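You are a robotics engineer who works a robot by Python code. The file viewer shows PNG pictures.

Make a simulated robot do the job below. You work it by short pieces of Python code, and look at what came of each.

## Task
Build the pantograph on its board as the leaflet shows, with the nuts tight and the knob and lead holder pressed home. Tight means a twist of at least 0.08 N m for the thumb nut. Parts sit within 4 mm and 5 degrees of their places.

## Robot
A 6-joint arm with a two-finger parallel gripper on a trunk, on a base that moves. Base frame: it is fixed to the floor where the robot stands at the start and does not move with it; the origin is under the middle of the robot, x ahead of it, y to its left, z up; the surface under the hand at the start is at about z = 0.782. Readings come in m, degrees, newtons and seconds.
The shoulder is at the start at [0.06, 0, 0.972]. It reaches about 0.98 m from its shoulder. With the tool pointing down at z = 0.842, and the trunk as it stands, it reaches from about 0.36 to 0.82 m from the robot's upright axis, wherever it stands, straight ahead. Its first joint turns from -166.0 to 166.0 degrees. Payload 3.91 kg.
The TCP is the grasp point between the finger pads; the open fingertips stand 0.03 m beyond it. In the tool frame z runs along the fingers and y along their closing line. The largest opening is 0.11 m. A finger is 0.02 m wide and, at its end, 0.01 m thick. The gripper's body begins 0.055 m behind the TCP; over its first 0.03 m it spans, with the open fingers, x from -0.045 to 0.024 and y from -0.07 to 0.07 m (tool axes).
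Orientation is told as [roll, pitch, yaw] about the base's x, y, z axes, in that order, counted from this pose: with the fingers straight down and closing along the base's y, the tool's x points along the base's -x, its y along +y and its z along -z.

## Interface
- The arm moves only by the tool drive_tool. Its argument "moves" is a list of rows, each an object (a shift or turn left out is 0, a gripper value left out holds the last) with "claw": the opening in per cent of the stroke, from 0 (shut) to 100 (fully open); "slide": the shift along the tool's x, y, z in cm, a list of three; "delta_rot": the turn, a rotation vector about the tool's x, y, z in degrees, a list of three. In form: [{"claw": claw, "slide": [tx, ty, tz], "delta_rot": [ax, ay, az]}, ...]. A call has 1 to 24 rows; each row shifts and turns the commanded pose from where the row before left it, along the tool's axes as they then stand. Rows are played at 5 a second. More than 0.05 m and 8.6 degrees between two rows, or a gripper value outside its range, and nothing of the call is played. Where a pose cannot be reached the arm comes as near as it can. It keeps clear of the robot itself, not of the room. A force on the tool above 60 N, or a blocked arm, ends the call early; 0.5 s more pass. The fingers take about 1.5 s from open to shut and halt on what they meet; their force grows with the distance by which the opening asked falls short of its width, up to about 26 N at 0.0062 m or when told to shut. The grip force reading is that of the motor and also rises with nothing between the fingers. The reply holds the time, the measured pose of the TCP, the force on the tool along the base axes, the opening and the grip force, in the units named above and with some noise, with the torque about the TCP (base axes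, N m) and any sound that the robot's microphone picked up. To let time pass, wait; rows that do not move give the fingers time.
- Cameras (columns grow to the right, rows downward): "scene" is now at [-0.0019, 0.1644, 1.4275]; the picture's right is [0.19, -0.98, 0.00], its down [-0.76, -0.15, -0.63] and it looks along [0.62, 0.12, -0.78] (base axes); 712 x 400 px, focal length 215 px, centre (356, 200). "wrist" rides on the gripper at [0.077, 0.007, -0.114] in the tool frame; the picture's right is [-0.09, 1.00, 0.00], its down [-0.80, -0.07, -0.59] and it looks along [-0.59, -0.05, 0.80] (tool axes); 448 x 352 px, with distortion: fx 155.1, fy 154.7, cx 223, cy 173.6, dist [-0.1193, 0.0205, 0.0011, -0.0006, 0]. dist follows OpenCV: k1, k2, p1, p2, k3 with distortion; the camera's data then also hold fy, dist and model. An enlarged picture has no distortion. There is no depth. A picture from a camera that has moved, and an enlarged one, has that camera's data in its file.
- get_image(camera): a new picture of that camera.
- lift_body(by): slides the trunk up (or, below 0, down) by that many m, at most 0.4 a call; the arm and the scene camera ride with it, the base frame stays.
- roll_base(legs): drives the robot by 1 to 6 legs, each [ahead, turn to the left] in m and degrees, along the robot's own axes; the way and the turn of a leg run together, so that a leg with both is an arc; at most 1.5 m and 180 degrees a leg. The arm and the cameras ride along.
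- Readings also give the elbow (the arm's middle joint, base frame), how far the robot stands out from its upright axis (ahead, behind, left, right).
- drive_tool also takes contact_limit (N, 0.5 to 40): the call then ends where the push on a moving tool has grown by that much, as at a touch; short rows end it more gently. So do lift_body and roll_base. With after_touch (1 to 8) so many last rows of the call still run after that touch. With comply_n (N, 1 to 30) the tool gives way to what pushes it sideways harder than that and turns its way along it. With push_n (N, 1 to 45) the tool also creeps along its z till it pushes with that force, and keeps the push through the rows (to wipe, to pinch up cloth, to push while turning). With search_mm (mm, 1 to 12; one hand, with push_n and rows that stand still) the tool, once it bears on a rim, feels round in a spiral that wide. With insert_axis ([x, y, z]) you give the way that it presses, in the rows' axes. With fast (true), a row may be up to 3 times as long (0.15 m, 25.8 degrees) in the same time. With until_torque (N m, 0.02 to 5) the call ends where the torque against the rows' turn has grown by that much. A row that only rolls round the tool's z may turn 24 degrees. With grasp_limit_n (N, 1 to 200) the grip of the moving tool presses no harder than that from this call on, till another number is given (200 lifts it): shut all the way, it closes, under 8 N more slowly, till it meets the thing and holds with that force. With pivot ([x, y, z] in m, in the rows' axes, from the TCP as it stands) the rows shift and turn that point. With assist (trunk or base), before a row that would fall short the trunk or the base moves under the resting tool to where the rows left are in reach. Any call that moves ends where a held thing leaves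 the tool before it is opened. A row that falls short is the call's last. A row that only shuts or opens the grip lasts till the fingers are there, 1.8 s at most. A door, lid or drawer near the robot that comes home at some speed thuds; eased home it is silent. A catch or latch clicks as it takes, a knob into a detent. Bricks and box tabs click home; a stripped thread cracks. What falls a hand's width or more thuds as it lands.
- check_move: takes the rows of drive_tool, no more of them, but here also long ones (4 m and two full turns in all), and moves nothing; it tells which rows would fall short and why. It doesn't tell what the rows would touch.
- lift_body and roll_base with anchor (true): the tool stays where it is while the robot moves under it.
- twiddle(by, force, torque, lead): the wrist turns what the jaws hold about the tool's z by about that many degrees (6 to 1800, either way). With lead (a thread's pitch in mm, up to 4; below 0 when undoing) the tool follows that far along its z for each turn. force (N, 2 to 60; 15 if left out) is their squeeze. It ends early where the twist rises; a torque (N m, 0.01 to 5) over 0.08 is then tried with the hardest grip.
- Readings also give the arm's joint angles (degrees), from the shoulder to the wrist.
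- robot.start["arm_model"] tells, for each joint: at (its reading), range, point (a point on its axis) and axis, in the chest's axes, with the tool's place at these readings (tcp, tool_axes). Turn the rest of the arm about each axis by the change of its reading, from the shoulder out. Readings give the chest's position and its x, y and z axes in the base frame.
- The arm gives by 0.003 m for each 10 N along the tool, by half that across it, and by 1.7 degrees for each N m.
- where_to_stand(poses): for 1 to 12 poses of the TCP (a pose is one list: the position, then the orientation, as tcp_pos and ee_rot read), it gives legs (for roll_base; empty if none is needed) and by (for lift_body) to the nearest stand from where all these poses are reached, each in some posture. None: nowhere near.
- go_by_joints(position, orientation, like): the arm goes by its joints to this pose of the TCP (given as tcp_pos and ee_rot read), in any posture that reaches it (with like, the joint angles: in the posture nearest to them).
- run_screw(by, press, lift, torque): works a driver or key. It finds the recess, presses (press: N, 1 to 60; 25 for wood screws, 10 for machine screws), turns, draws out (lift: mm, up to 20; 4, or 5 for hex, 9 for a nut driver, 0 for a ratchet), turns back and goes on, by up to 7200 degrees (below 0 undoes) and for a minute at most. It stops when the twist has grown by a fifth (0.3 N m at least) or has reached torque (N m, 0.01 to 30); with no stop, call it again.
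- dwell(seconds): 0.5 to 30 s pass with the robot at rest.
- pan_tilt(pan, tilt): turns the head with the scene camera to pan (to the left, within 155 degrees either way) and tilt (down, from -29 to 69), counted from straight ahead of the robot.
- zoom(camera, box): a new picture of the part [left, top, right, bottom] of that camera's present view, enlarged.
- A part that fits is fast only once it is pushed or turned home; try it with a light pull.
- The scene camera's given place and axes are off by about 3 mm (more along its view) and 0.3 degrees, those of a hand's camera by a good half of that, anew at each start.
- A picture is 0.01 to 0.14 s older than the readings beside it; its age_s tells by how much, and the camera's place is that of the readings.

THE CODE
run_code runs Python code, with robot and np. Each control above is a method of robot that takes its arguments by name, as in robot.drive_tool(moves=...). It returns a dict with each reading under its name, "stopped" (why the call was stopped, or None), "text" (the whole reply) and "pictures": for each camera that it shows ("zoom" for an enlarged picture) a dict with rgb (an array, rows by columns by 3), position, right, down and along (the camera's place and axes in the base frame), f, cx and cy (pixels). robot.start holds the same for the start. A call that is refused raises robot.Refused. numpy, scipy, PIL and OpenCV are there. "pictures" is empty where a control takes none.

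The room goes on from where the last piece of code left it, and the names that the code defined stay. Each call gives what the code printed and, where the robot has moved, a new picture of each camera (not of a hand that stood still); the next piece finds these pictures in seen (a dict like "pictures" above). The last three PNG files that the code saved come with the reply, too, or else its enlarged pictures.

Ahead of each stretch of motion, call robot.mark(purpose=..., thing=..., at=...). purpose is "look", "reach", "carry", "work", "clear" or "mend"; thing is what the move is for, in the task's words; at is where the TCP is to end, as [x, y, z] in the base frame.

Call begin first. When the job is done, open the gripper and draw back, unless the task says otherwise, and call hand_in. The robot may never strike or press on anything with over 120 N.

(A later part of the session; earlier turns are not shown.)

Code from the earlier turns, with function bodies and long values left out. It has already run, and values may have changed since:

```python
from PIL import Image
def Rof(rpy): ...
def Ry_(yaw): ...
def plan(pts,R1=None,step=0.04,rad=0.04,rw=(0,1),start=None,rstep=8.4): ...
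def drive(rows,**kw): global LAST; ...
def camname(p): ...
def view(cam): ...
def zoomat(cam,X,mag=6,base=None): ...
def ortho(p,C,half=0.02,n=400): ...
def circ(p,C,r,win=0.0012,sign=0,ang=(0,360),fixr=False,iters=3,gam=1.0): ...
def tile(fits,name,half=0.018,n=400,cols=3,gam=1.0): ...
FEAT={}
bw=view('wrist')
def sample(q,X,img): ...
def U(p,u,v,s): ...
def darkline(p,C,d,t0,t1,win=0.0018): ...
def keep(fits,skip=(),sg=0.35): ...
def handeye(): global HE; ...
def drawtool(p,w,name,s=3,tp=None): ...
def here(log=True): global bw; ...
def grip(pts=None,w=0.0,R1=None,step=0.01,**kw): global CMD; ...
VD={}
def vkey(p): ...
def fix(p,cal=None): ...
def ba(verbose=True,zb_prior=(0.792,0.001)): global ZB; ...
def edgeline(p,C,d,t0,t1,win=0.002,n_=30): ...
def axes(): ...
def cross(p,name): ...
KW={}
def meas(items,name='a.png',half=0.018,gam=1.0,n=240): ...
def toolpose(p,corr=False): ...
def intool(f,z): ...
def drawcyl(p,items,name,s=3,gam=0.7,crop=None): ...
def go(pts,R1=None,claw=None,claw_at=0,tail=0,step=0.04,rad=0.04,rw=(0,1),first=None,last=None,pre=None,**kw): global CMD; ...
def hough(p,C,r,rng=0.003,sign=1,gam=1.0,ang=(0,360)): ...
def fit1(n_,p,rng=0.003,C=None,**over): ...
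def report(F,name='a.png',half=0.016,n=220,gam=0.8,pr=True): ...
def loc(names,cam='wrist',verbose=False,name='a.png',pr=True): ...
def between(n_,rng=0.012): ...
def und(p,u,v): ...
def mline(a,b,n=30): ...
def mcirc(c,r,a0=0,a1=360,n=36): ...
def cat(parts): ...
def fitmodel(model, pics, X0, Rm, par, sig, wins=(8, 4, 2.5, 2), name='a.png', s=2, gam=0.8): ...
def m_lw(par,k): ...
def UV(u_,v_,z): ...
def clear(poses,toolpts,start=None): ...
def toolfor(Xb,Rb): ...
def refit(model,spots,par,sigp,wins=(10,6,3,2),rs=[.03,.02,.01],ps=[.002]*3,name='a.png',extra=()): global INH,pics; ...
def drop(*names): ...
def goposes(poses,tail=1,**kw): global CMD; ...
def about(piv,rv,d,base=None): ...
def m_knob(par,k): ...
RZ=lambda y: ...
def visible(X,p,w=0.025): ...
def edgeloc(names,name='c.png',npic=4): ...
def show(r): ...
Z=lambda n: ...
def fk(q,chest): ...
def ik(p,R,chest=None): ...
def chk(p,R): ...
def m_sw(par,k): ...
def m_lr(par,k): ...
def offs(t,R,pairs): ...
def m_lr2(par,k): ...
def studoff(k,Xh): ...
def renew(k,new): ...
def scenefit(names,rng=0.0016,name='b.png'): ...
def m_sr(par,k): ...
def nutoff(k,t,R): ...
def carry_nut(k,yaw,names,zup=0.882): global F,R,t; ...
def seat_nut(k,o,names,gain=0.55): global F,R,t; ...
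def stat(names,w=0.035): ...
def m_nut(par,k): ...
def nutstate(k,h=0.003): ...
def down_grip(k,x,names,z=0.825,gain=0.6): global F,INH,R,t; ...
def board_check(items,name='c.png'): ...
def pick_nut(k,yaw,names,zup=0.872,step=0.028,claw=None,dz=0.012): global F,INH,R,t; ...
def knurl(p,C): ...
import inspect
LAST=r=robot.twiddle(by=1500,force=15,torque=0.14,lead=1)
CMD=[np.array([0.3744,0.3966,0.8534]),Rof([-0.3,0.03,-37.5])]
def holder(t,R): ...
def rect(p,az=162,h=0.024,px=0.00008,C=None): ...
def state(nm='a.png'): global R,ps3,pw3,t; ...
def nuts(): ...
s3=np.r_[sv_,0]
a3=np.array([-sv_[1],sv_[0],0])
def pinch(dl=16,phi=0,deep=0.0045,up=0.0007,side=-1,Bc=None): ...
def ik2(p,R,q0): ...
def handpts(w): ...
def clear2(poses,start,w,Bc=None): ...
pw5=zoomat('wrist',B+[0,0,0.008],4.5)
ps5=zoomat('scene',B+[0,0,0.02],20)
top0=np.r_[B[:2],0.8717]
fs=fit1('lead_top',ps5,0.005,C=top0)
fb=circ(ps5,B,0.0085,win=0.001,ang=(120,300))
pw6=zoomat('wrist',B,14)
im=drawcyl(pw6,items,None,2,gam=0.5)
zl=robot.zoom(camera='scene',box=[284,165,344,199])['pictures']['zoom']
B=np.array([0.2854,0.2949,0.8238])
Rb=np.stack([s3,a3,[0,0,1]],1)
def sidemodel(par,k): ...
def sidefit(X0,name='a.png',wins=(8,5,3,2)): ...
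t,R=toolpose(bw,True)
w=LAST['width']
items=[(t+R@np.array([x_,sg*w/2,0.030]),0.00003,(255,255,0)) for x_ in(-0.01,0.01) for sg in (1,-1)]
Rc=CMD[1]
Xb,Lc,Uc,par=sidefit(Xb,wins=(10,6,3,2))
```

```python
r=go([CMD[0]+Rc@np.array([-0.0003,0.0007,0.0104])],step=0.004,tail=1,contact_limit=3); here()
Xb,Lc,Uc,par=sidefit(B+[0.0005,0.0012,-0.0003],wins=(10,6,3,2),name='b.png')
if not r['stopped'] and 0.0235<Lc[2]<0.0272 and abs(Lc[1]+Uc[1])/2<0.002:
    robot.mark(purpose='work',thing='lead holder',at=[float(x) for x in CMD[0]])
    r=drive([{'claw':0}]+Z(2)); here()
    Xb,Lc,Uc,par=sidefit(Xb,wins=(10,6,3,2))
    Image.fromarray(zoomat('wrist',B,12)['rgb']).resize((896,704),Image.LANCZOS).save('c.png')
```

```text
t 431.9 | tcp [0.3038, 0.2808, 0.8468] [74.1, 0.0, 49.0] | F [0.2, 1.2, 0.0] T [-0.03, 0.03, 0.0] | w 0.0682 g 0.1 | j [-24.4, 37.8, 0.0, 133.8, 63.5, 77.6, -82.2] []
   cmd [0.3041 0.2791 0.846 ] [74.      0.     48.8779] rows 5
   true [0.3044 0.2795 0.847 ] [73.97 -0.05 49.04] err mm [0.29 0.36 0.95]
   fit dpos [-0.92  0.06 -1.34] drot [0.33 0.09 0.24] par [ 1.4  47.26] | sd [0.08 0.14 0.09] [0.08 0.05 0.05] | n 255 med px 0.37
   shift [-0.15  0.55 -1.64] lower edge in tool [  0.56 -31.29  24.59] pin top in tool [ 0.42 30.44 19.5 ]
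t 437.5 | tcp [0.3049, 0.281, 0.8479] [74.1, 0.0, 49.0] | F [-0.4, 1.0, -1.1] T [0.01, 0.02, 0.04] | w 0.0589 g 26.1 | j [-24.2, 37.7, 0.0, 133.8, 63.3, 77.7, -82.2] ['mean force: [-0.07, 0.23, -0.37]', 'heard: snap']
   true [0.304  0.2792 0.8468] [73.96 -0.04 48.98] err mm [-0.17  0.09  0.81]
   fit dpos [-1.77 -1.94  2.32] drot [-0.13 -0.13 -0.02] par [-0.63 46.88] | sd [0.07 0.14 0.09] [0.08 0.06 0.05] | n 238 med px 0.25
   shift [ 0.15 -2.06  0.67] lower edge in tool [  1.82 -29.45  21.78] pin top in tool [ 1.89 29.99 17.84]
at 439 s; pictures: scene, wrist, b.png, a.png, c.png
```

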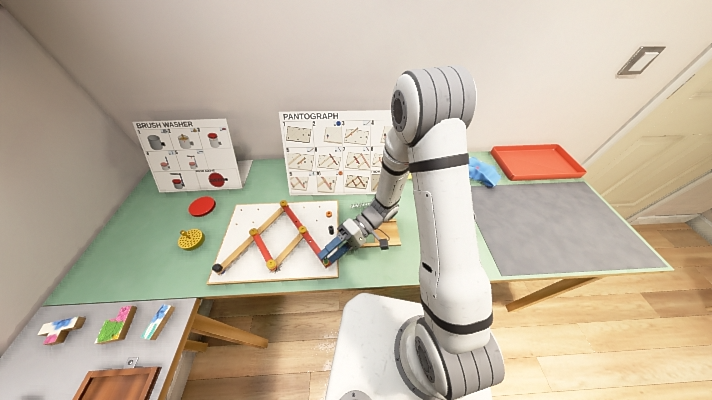

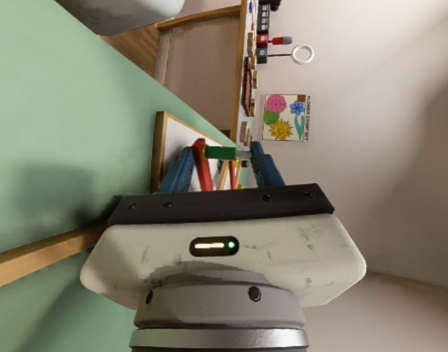

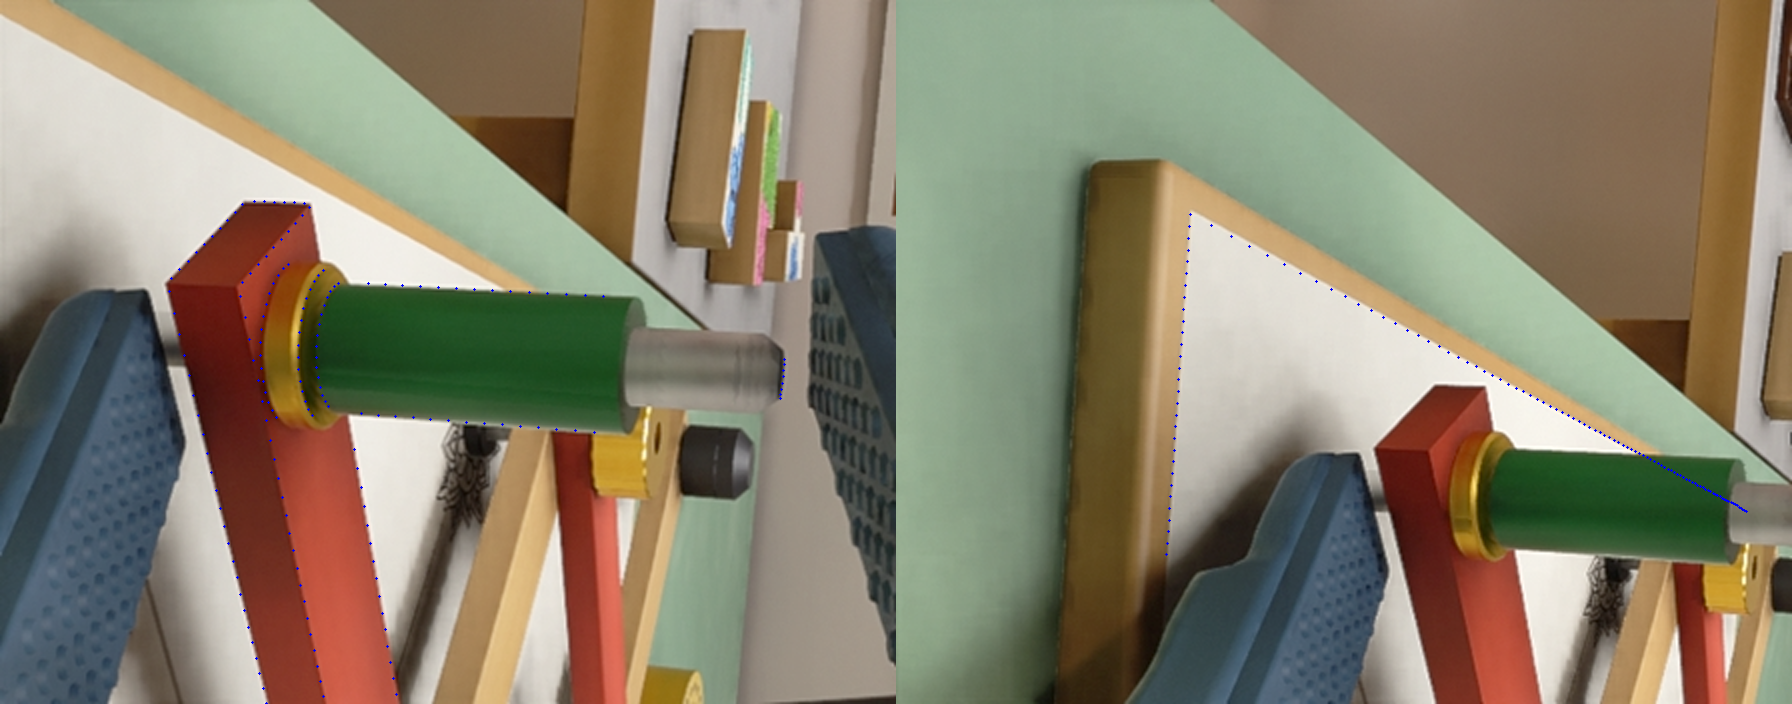

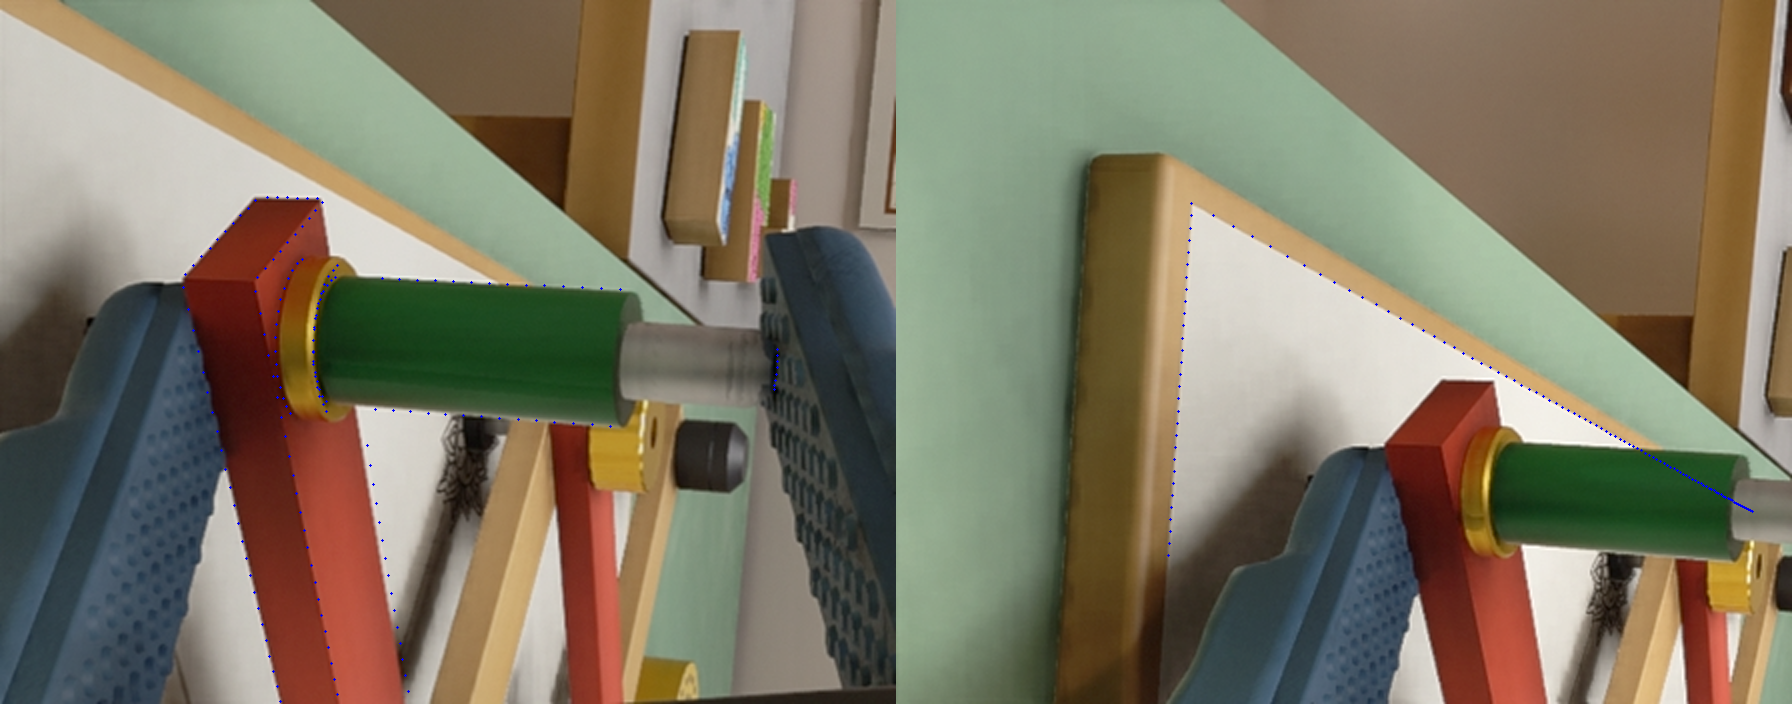

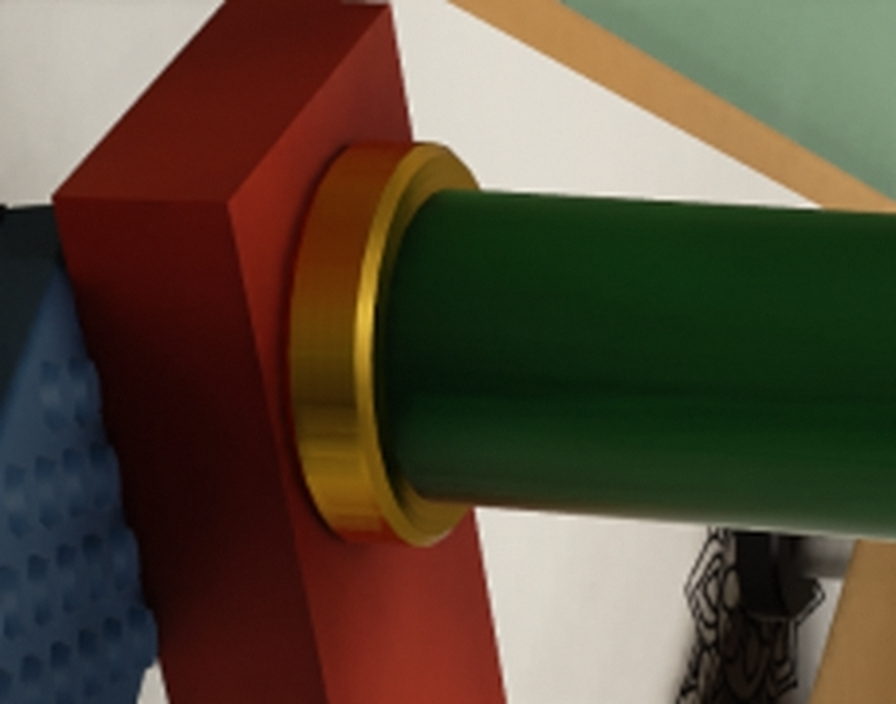

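```python
ps6=zoomat('scene',B,20); fb=circ(ps6,B+[0,0,0.0008],0.0085,win=0.001,ang=(120,280)); print(fb['C'],fb['r'],fb['res'])
robot.mark(purpose='clear',thing='lead holder',at=[float(x) for x in CMD[0]-0.03*Rc[:,2]])
grip(w=0.069)
go([CMD[0]-0.024*Rc[:,2]],step=0.012); here()
Xb,Lc,Uc,par=sidefit(B+[0.0003,0.0005,-0.0003],wins=(10,6,3,2))
ps6=zoomat('scene',B+[0,0,0.02],20); fb=circ(ps6,B,0.0085,win=0.001,ang=(120,280)); print(fb['C'],fb['r'],fb['res'])
fs=fit1('lead_top',ps6,0.005,C=np.r_[B[:2],0.8704]); print(fs['C'],fs['r'],fs['res'])
Image.fromarray(zoomat('wrist',B-[0,0,0.008],8)['rgb']).resize((896,704),Image.LANCZOS).save('c.png')
G=np.r_[fs['C'][:2],0.8640]
pts=[CMD[0]-0.036*Rc[:,2]+[0,0,0.006],G+[0.040,-0.014,0.012],G]
poses=plan(pts,-18,step=0.02,rad=0.025,rw=(0.15,0.86)); print(len(poses),clear2(poses,CMD,0.069),clear2(poses[-6:],poses[-7],0.032))
```

```text
[0.2855 0.2951 0.8246] 0.008791802204598263 6.873367095527015e-05
t 442.0 | tcp [0.305, 0.2811, 0.8477] [74.1, 0.0, 49.0] | F [-0.3, -0.7, 0.6] T [-0.03, -0.03, -0.02] | w 0.0687 g 0.1 | j [-24.2, 37.8, 0.0, 133.8, 63.3, 77.7, -82.2] ['mean force: [-0.04, 0.27, -0.42]']
t 443.1 | tcp [0.3216, 0.2645, 0.8546] [74.1, 0.0, 49.0] | F [0.0, -0.2, -0.1] T [-0.01, -0.01, -0.03] | w 0.0687 g 0.1 | j [-21.1, 37.1, 0.0, 132.4, 60.0, 79.1, -80.5] []
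   cmd [0.3215 0.264  0.8526] [74.      0.     48.8779] rows 4
   true [0.3223 0.2638 0.8555] [74.   -0.01 48.94] err mm [ 0.8  -0.12  2.83]
   fit dpos [ 0.35  0.67 -0.35] drot [0.3  0.21 0.15] par [-0.68 48.15] | sd [0.09 0.19 0.11] [0.08 0.06 0.06] | n 250 med px 0.37
   shift [ 0.03  1.2  -0.65] lower edge in tool [ -0.08 -31.87  49.77] pin top in tool [-0.29 28.71 45.07]
[0.2859 0.2944 0.8238] 0.008554608677159964 4.094534599180088e-05
[0.2859 0.2943 0.8704] 0.0024887966842905384 3.387249635087631e-05
18 {'holder': (0.0082, 0), 'bar': (0.0141, 17), 'socket': (0.0425, 0), 'nutR': (0.0683, 12), 'board': (0.0089, 0), 'rod': (0.0917, 4), 'cup': (0.103, 3), 'orange': (0.0907, 0)} {'holder': (0.0084, 3), 'bar': (0.0141, 5), 'socket': (0.0708, 0), 'nutR': (0.083, 0), 'board': (0.0415, 5), 'rod': (0.291, 0), 'cup': (0.2963, 0), 'orange': (0.1404, 0)}
at 443 s; pictures: scene, wrist, a.png, c.png
```

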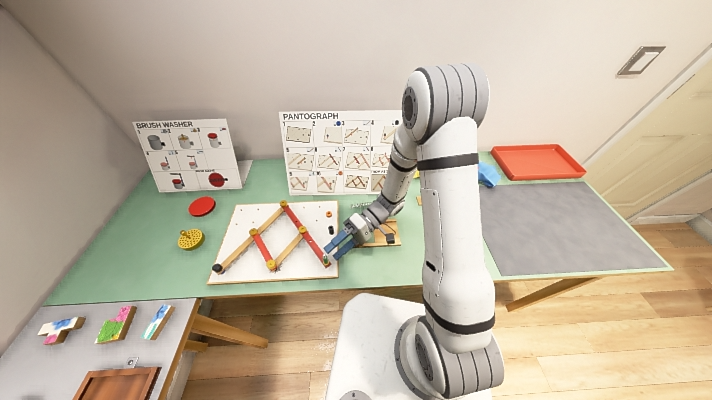

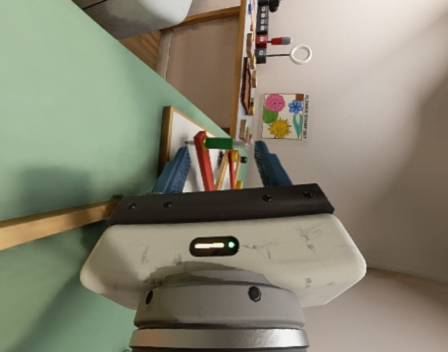

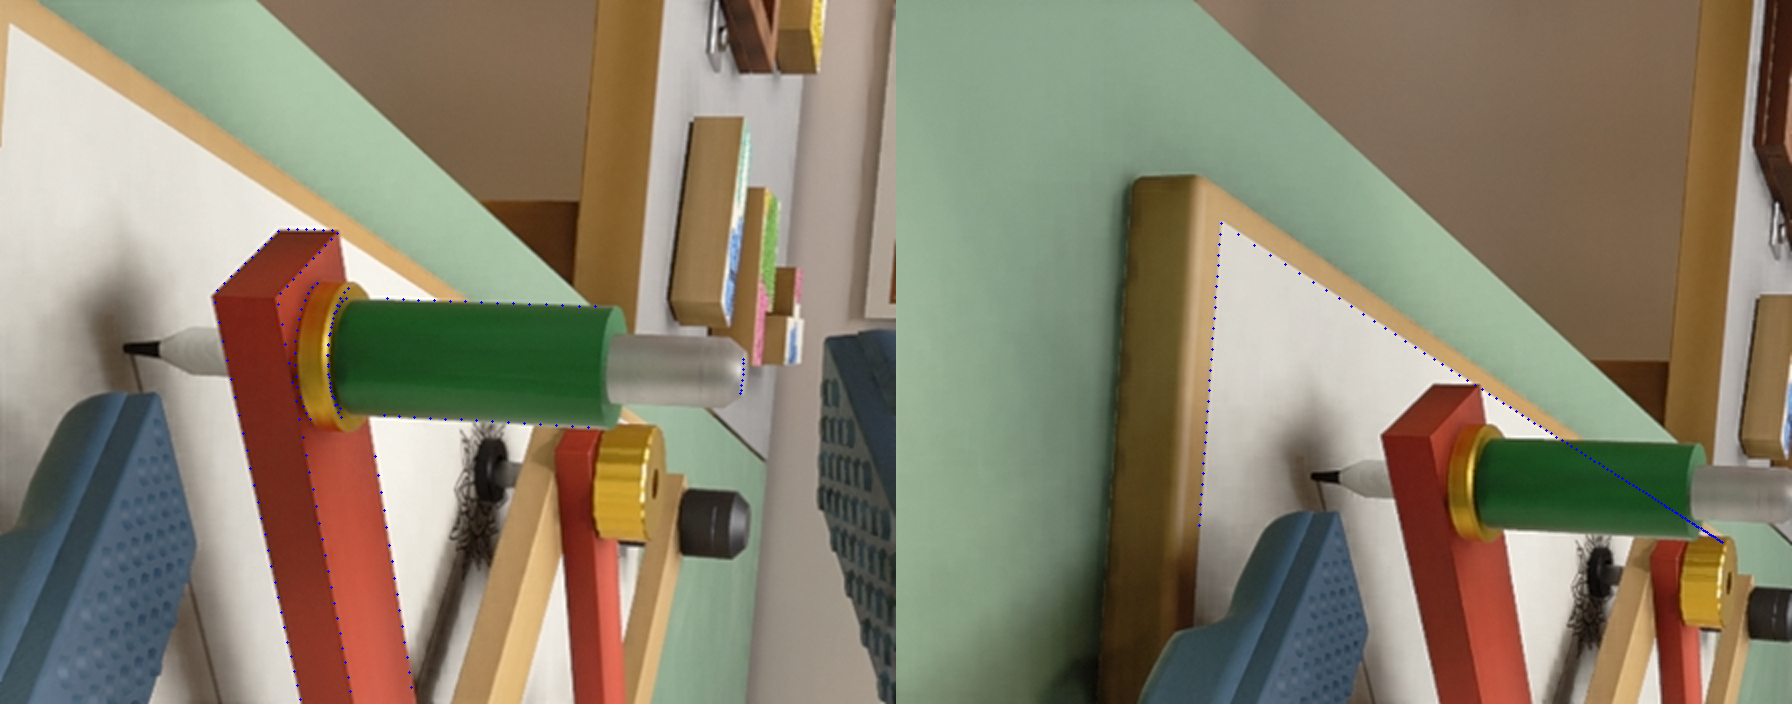

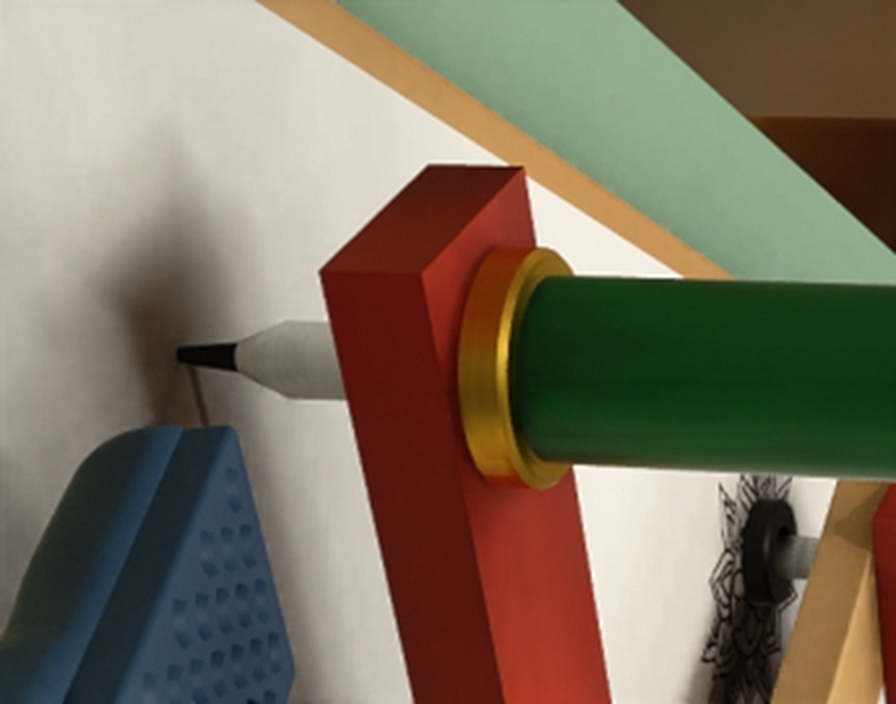

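```python
B=np.array([0.2859,0.29435,0.8238])
FEAT['pin']=np.r_[B[:2],0.8704]; KW['pin']=KW['lead_top']
robot.mark(purpose='reach',thing='lead holder',at=[float(x) for x in G])
go(pts,R1=-18,step=0.02,rad=0.025,rw=(0.15,0.86),claw=0.032,claw_at=13,tail=2); here()
t,R=edgeloc(['corner_FR','corner_BR','corner_BL','corner_paper_FL'],name='a.png')
x,f=between('pin',0.004); nuts()
```

```text
t 447.1 | tcp [0.2863, 0.2939, 0.8664] [-0.1, 0.0, -17.8] | F [0.3, 0.2, -0.2] T [0.0, 0.0, 0.03] | w 0.0321 g 0.1 | j [-60.4, 9.6, 0.0, 137.2, -0.2, 33.3, 78.2] ['mean force: [0.25, -0.16, -0.14]']
   cmd [0.2859 0.2943 0.864 ] [ -0.   0. -18.] rows 20
   true [0.2874 0.2934 0.8658] [ -0.14  -0.1  -17.54] err mm [ 1.46 -0.94  1.78]
   fit dpos [ 1.01 -0.31 -0.32] drot [-0.05 -0.01  0.13] par [] | sd [0.15 0.29 0.39] [0.05 0.06 0.02] | n 131 med px 0.09
wrist [ 1.19  0.09 -4.29] [0.03 0.03 0.11] ZB 0.7919 rms 0.25 worst [('lead_top', 'w', 1, 1.5), ('knob', 'w', 10, 1.1), ('nut4c', 'w', 9, 1.1), ('ringR_j', 'w', 28, 1.1)] views 98
   LOC [0.2865 0.2936 0.8661] [ -0.1   -0.07 -17.64] err mm [ 0.53 -0.73  2.06]
    pin in tool mm [ 0.61  0.39 -4.34] res 0.034
nutT w [ 0.36 -0.16] 0.050 (as dz -0.06) s [ 0.33 -0.22] 0.035
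nutR w [ 0.11 -0.06] 0.050 (as dz 0.07) s [-2.61  2.47] 0.162
nutA w [0.37 0.32] 0.030 (as dz 0.24) s [0.38 0.14] 0.064
nutJ w [-0.31  0.63] 0.045 (as dz 0.24) s [0.02 0.13] 0.036
knobtop w - s [-0.02  0.35] 0.143
at 447 s; pictures: scene, wrist, a.png
```

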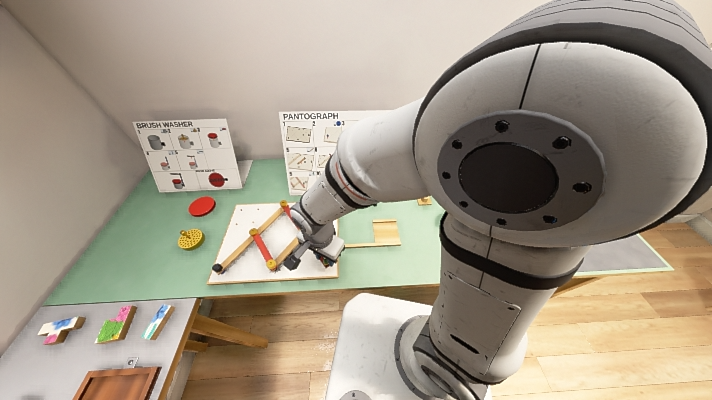

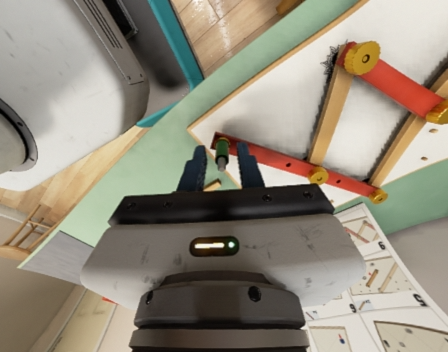

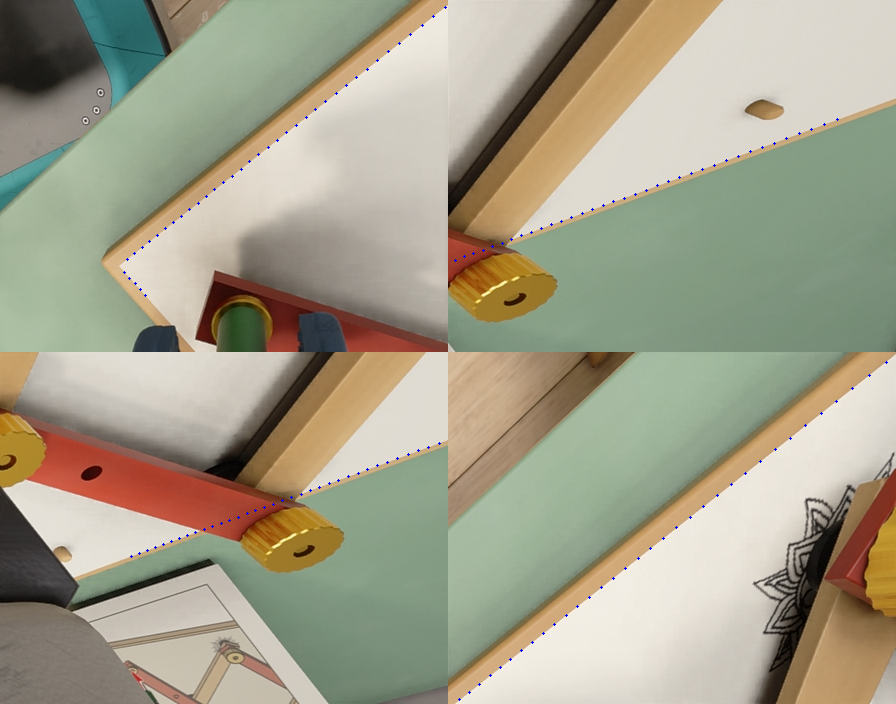

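```python
grip([[0.2859,0.2944,0.8650]]); t0,R0a=here()
t0,R0a=edgeloc(['corner_FR','corner_BR','corner_BL','corner_paper_FL'],name='a.png')
zb=t0[2]-0.8238
p0w=zoomat('wrist',t0+R0a@np.array([0,0,zb]),12)
robot.mark(purpose='work',thing='lead holder',at=[0.2861,0.2952,0.8685])
r=go([[0.2861,0.2953,0.8682]],step=0.001,tail=2,contact_limit=3); here()
t,R=edgeloc(['corner_FR','corner_BR','corner_BL','corner_paper_FL'],name='a.png'); print('rise mm',((t-t0)*1e3).round(2)); nuts()
p1w=zoomat('wrist',t+R@np.array([0,0,zb]),12)
Image.fromarray(np.hstack([p0w['rgb'],p1w['rgb']])).resize((1344,528),Image.LANCZOS).save('a.png')
```

```text
t 448.0 | tcp [0.2864, 0.2951, 0.8676] [-0.1, 0.0, -17.8] | F [0.3, 0.2, 0.4] T [-0.01, -0.01, 0.01] | w 0.0128 g 25.9 | j [-60.4, 9.5, 0.0, 137.1, -0.1, 33.5, 78.2] []
   true [0.2873 0.2942 0.8668] [ -0.04   0.02 -17.62] err mm [ 1.37 -0.16  1.8 ]
   fit dpos [ 0.79  0.36 -0.18] drot [0.03 0.   0.05] par [] | sd [0.15 0.28 0.39] [0.04 0.06 0.02] | n 133 med px 0.09
wrist [ 1.18  0.09 -4.28] [0.03 0.03 0.11] ZB 0.7919 rms 0.25 worst [('lead_top', 'w', 1, 1.5), ('knob', 'w', 10, 1.1), ('nut4c', 'w', 9, 1.1), ('ringR_j', 'w', 28, 1.1)] views 99
   LOC [0.2866 0.2937 0.8669] [ -0.06   0.02 -17.66] err mm [ 0.67 -0.69  1.91]
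t 449.6 | tcp [0.2874, 0.296, 0.8691] [-0.3, 0.1, -17.7] | F [0.2, 0.5, -1.2] T [-0.11, 0.07, 0.01] | w 0.0128 g 26.4 | j [-60.4, 9.4, 0.0, 136.6, -0.1, 34.3, 78.1] ['mean force: [-0.14, 0.3, -1.06]']
   cmd [0.2861 0.2953 0.8682] [ -0.   0. -18.] rows 7
   true [0.2868 0.2949 0.8697] [ -0.33   0.03 -17.71] err mm [ 0.73 -0.41  1.53]
   fit dpos [ 0.03 -0.32 -0.07] drot [-0.01  0.   -0.01] par [] | sd [0.15 0.29 0.39] [0.04 0.06 0.02] | n 137 med px 0.01
wrist [ 1.18  0.08 -4.29] [0.03 0.03 0.11] ZB 0.7919 rms 0.25 worst [('lead_top', 'w', 1, 1.5), ('knob', 'w', 10, 1.1), ('nut4c', 'w', 9, 1.1), ('ringR_j', 'w', 28, 1.1)] views 100
   LOC [0.2868 0.2952 0.8698] [ -0.32   0.03 -17.7 ] err mm [ 0.71 -0.1   1.58]
rise mm [0.24 1.49 2.87]
nutT w [0.15 0.17] 0.049 (as dz 0.26) s [0.19 0.01] 0.032
nutR w [0.96 0.57] 0.049 (as dz 0.99) s [-1.55  0.71] 0.211
nutA w [0.17 0.05] 0.033 (as dz 0.09) s [ 0.16 -0.11] 0.067
nutJ w [-0.01  0.3 ] 0.052 (as dz 0.16) s [-0.14  0.04] 0.047
knobtop w - s [-0.02  0.41] 0.110
at 450 s; pictures: scene, wrist, a.png
```

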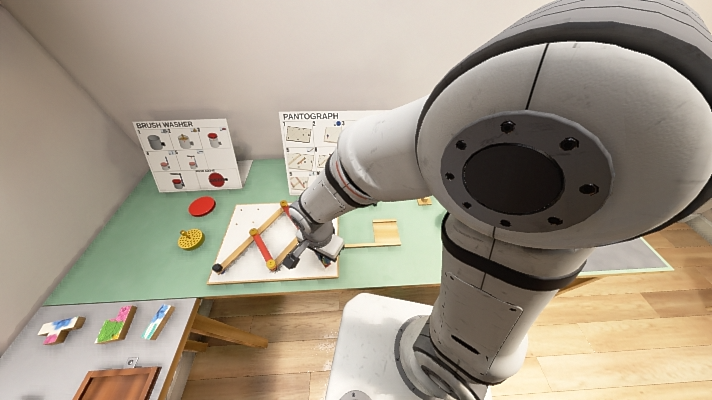

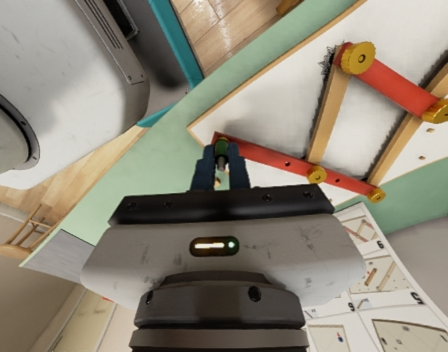

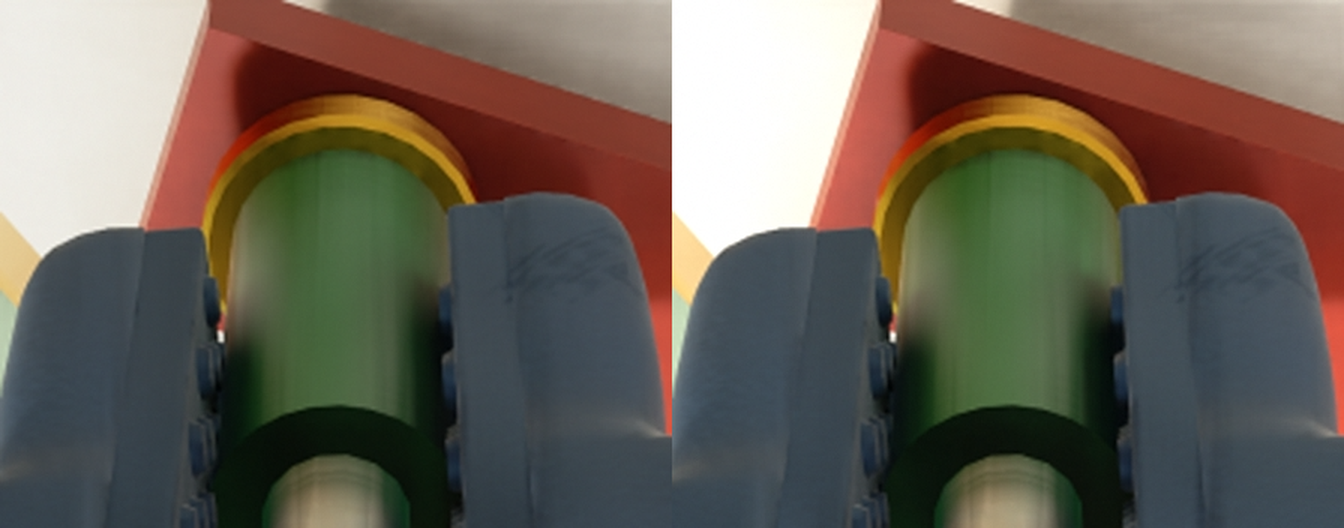

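```python
go([[0.2861,0.2953,0.8650]],step=0.002)
O_=FEAT['orangeb'].copy()
robot.mark(purpose='reach',thing='orange weight',at=[O_[0],O_[1],0.8255])
grip(w=0.036)
CMD=[CMD[0]+[0.0006,-0.0003,0.0016],Rof([-0.05,0,-17.7])]
pts=[CMD[0]+[0.04,-0.008,0.006],np.r_[O_[:2],0.878],np.r_[O_[:2],0.8285]]
print(clear2(plan(pts,-18,step=0.03,rad=0.035),CMD,0.036))
go(pts,R1=-18,step=0.03,rad=0.035,tail=1); here()
names=stat(['corner_FR','corner_BR','pg6','pg7','peg5','pg3']); print(names)
t,R=edgeloc(['corner_FR','corner_BR','corner_BL','corner_paper_FL'],name='a.png')
x,f=between('orangeb',0.004)
```

```text
t 450.3 | tcp [0.2859, 0.2956, 0.8685] [0.0, -0.1, -17.7] | F [-0.6, -0.3, 1.7] T [0.05, -0.08, -0.02] | w 0.0128 g 26.1 | j [-60.4, 9.7, 0.0, 136.9, -0.2, 33.4, 78.3] []
   cmd [0.2861 0.2953 0.865 ] [ -0.   0. -18.] rows 2
t 451.0 | tcp [0.2859, 0.2957, 0.8684] [0.0, -0.1, -17.7] | F [0.0, 0.1, -0.8] T [-0.02, 0.0, -0.01] | w 0.0354 g 0.0 | j [-60.4, 9.6, 0.0, 137.0, -0.2, 33.4, 78.3] ['mean force: [-0.16, -0.02, 0.17]']
{'holder': (0.009, 0), 'bar': (0.0171, 0), 'socket': (0.0197, 4), 'nutR': (0.0468, 4), 'board': (0.006, 9), 'rod': (0.2736, 8), 'cup': (0.3126, 3), 'orange': (0.0071, 9)}
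t 453.4 | tcp [0.4678, 0.3378, 0.8285] [0.0, 0.0, -18.2] | F [0.5, 0.9, 0.0] T [0.02, 0.0, 0.01] | w 0.0354 g 0.0 | j [-44.2, 29.1, 0.0, 113.1, 0.1, 37.9, 62.3] []
   cmd [0.4672 0.3373 0.8285] [  0.   0. -18.] rows 11
   true [0.4671 0.3372 0.8301] [ -0.03   0.07 -18.18] err mm [-0.1  -0.13  1.63]
['pg6', 'peg5']
   fit dpos [ 1.04 -0.52  1.1 ] drot [0.02 0.01 0.01] par [] | sd [0.68 0.29 0.73] [0.05 0.06 0.04] | n 106 med px 0.01
wrist [ 1.17  0.06 -4.3 ] [0.03 0.03 0.11] ZB 0.7919 rms 0.25 worst [('lead_top', 'w', 1, 1.5), ('knob', 'w', 10, 1.1), ('nut4c', 'w', 9, 1.1), ('ringR_j', 'w', 28, 1.0)] views 101
   LOC [0.4661 0.3376 0.8291] [ -0.04   0.05 -18.19] err mm [-1.08  0.32  0.58]
    orangeb in tool mm [-1.22  0.09 25.33] res 0.019
at 453 s; pictures: scene, wrist, a.png
```

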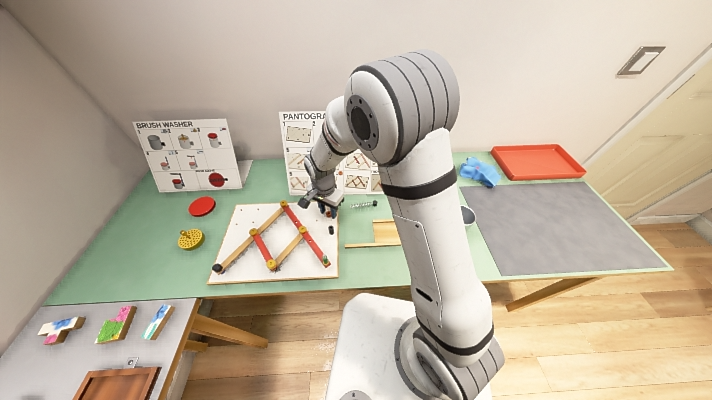

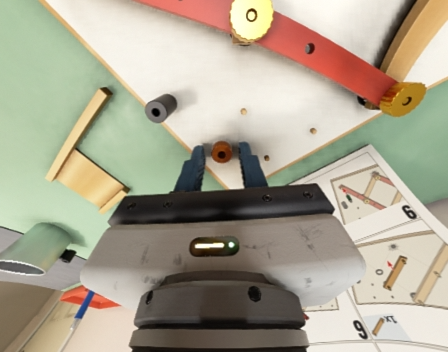

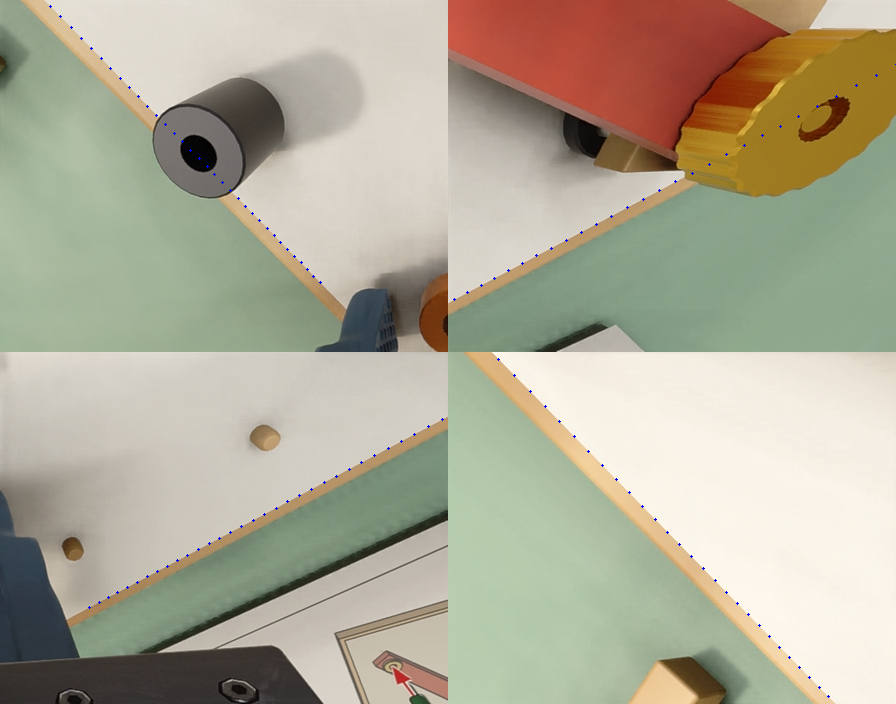

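```python
grip([[O_[0]+0.0006,O_[1]-0.0002,0.8255]]); here()
t,R=edgeloc(['corner_FR','corner_BR','corner_BL','corner_paper_FL'],name='a.png')
F,t,R=loc(['nutR','nutA'],name='a.png',pr=False) if False else (None,t,R)
xo,f=between('orangeb',0.004); print('hole r',f['r'])
ps6=zoomat('scene',B+[0,0,0.02],20); fb=circ(ps6,B,0.0085,win=0.0015,ang=(120,280)); print(fb['C'],fb['r'],fb['res'])
fs=fit1('pin',ps6,0.005); print(fs['C'],fs['r'],fs['res'])
fc=fit1('corner_FR',zoomat('scene',FEAT['corner_FR'],6)); print('corner d',(fc['C']-FEAT['corner_FR'])*1e3)
Image.fromarray(np.hstack([zoomat('wrist',O_,6)['rgb'],ps6['rgb'][24:376]])).save('a.png')
```

```text
t 454.3 | tcp [0.4678, 0.3368, 0.8265] [0.0, 0.0, -18.2] | F [0.1, 0.2, 0.6] T [0.01, -0.03, 0.0] | w 0.0209 g 25.6 | j [-44.0, 29.3, 0.0, 113.0, 0.1, 37.6, 62.2] []
   true [0.4668 0.3369 0.8267] [  0.02   0.15 -18.15] err mm [-1.01 -0.26  1.22]
   fit dpos [-0.43 -0.17 -0.35] drot [0.04 0.08 0.04] par [] | sd [0.68 0.29 0.73] [0.05 0.06 0.04] | n 102 med px 0.09
wrist [ 1.18  0.06 -4.31] [0.03 0.02 0.11] ZB 0.7919 rms 0.25 worst [('lead_top', 'w', 1, 1.5), ('knob', 'w', 10, 1.1), ('nut4c', 'w', 9, 1.1), ('ringR_j', 'w', 28, 1.0)] views 102
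   LOC [0.4673 0.3369 0.8272] [  0.     0.07 -18.19] err mm [-0.47 -0.22  1.66]
    orangeb in tool mm [ 0.26  0.07 23.41] res 0.034
hole r 0.004557447724258644
[0.2855 0.2938 0.8238] 0.007652055791752623 0.00012689496602854384
[0.2862 0.2952 0.8704] 0.0025083893319130177 1.755566881556092e-05
corner d [0.0146 0.0035 0.    ]
at 454 s; pictures: scene, wrist, a.png
```

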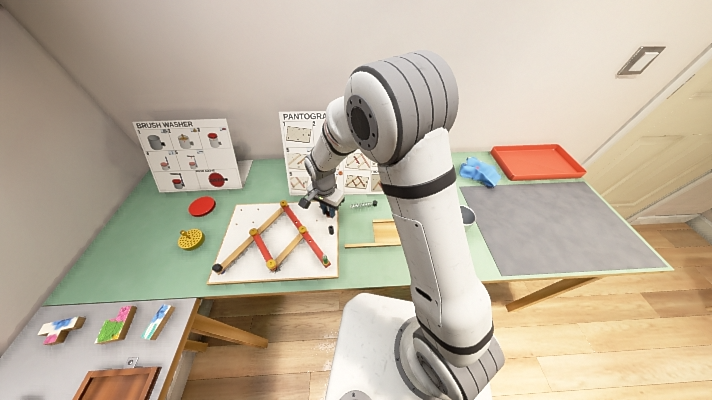

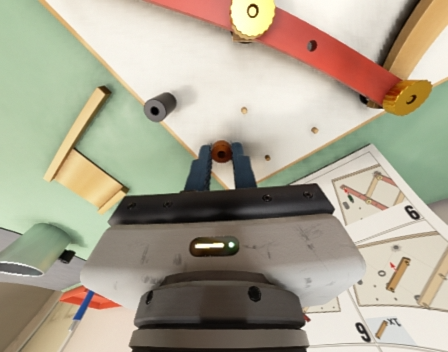

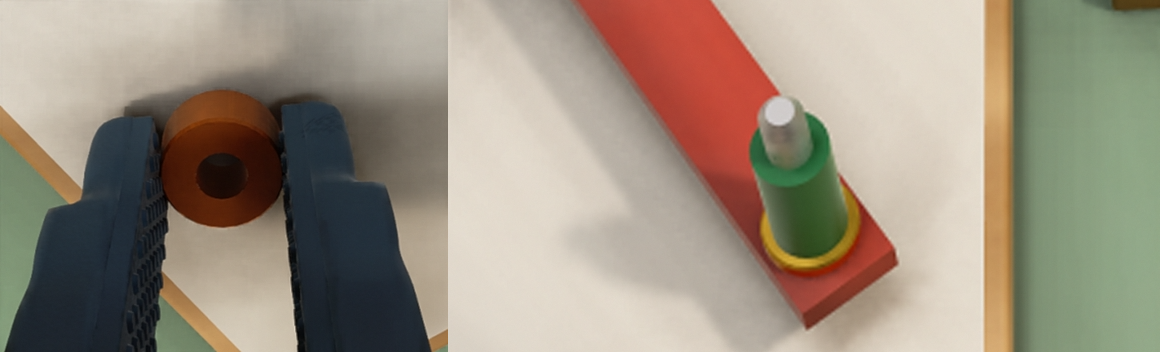

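```python
FEAT['pin']=fs['C'].copy(); Pn=FEAT['pin'].copy(); B=np.r_[Pn[:2],0.8238]
wb=np.array([xo[0],xo[1],xo[2]+0.0118])
tg=Pn-Ry_(-18)@wb
robot.mark(purpose='carry',thing='orange weight',at=[float(tg[0]),float(tg[1]),float(tg[2]-0.0146)])
go([np.r_[CMD[0][:2],0.885],np.r_[tg[:2]+[0.05,0.01],0.928],np.r_[tg[:2],0.928],tg+[0,0,0.005]],step=0.03,rad=0.03,tail=2); here()
t,R=edgeloc(['corner_FR','corner_BR','corner_BL','corner_paper_FL'],name='a.png')
o=t+R@wb-Pn; print('weight bottom - pin top mm',(o*1e3).round(2))
Image.fromarray(np.hstack([zoomat('wrist',Pn,6)['rgb'],zoomat('scene',Pn,14)['rgb'][24:376]])).save('a.png')
```

```text
t 457.0 | tcp [0.2852, 0.2946, 0.9116] [0.0, 0.0, -18.2] | F [-0.2, -0.6, -0.7] T [0.0, 0.0, 0.0] | w 0.0209 g 26.0 | j [-60.5, 3.9, 0.0, 134.5, 0.1, 41.6, 78.6] ['mean force: [0.03, -0.48, -0.11]']
   cmd [0.2864 0.295  0.9106] [  0.   0. -18.] rows 13
   true [0.2862 0.2942 0.9131] [ -0.04   0.09 -18.21] err mm [-0.2 -0.9  2.5]
   fit dpos [ 0.18 -0.95  1.07] drot [ 0.   -0.02 -0.02] par [] | sd [0.2  0.28 0.39] [0.04 0.06 0.02] | n 169 med px 0.01
wrist [ 1.18  0.05 -4.31] [0.03 0.03 0.11] ZB 0.7919 rms 0.25 worst [('lead_top', 'w', 1, 1.5), ('knob', 'w', 10, 1.1), ('nut4c', 'w', 9, 1.1), ('ringR_j', 'w', 28, 1.0)] views 103
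   LOC [0.286  0.295  0.9121] [ -0.05   0.11 -18.19] err mm [-0.42 -0.01  1.45]
weight bottom - pin top mm [-0.49 -0.02  6.45]
at 457 s; pictures: scene, wrist, a.png
```

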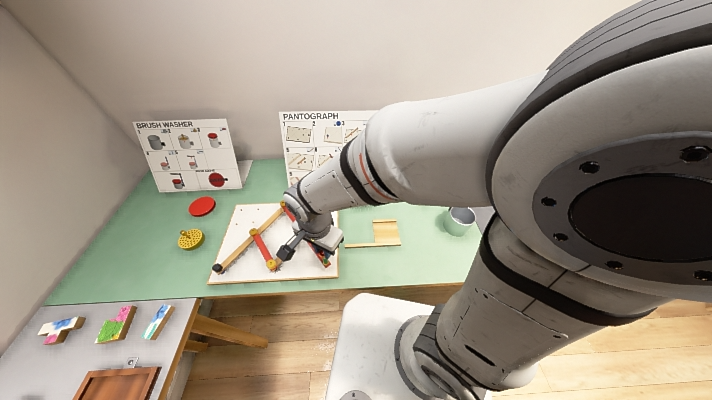

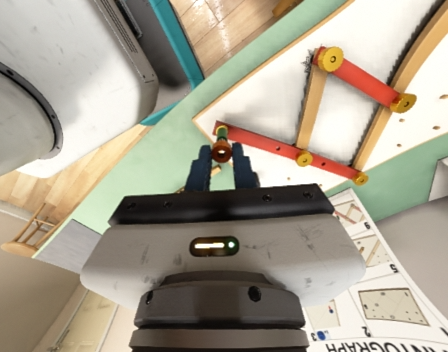

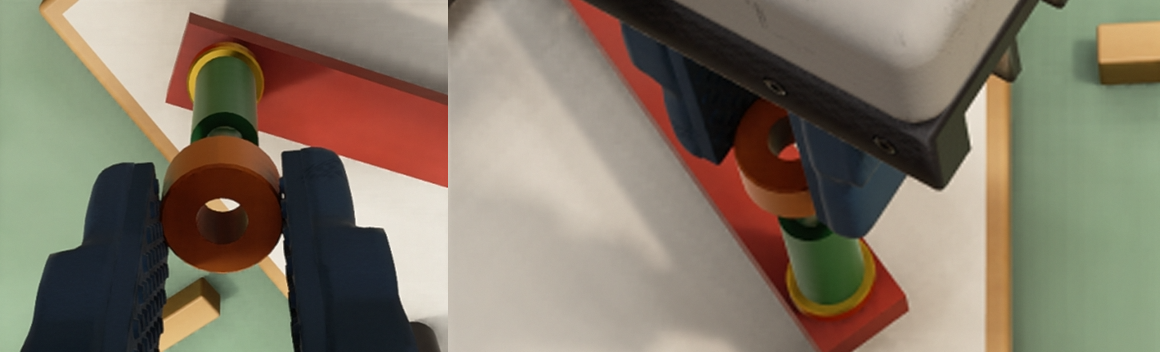

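```python
tq=CMD[0]+[0.0001,0.0001,0]
r=go([tq-[0,0,0.0235]],pre=[tq-[0,0,0.001]],step=0.003,contact_limit=3); here()
t,R=edgeloc(['corner_FR','corner_BR','corner_BL','corner_paper_FL'],name='a.png')
o=t+R@wb-Pn; print('weight bottom - pin top mm',(o*1e3).round(2))
Image.fromarray(np.hstack([zoomat('wrist',Pn-[0,0,0.01],6)['rgb'],zoomat('scene',Pn,14)['rgb'][24:376]])).save('a.png')
```

```text
t 459.7 | tcp [0.2882, 0.2953, 0.8909] [0.0, 0.0, -18.2] | F [-0.5, -0.4, 0.4] T [-0.02, 0.03, 0.0] | w 0.0209 g 26.0 | j [-60.2, 6.6, 0.0, 135.6, 0.0, 37.8, 78.4] ["stopped in row 11: the force on the tool changed by as much as was asked; the commanded pose now lies on the row's line, as far along as the tool got"]
   cmd [0.2865 0.2951 0.8909] [  0.   0. -18.] rows 11
   true [0.2873 0.2951 0.8909] [ -0.05  -0.03 -18.24] err mm [ 0.8  -0.03 -0.03]
   fit dpos [-0.46 -0.24 -0.  ] drot [-0.06 -0.01 -0.04] par [] | sd [0.18 0.28 0.39] [0.04 0.06 0.02] | n 154 med px 0.1
wrist [ 1.19  0.05 -4.32] [0.03 0.03 0.11] ZB 0.7919 rms 0.25 worst [('lead_top', 'w', 1, 1.5), ('knob', 'w', 10, 1.1), ('nut4c', 'w', 9, 1.1), ('ringR_j', 'w', 28, 1.0)] views 104
   LOC [0.2877 0.2956 0.891 ] [ -0.03  -0.03 -18.22] err mm [1.16 0.46 0.07]
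weight bottom - pin top mm [  1.27   0.54 -14.65]
at 460 s; pictures: scene, wrist, a.png
```

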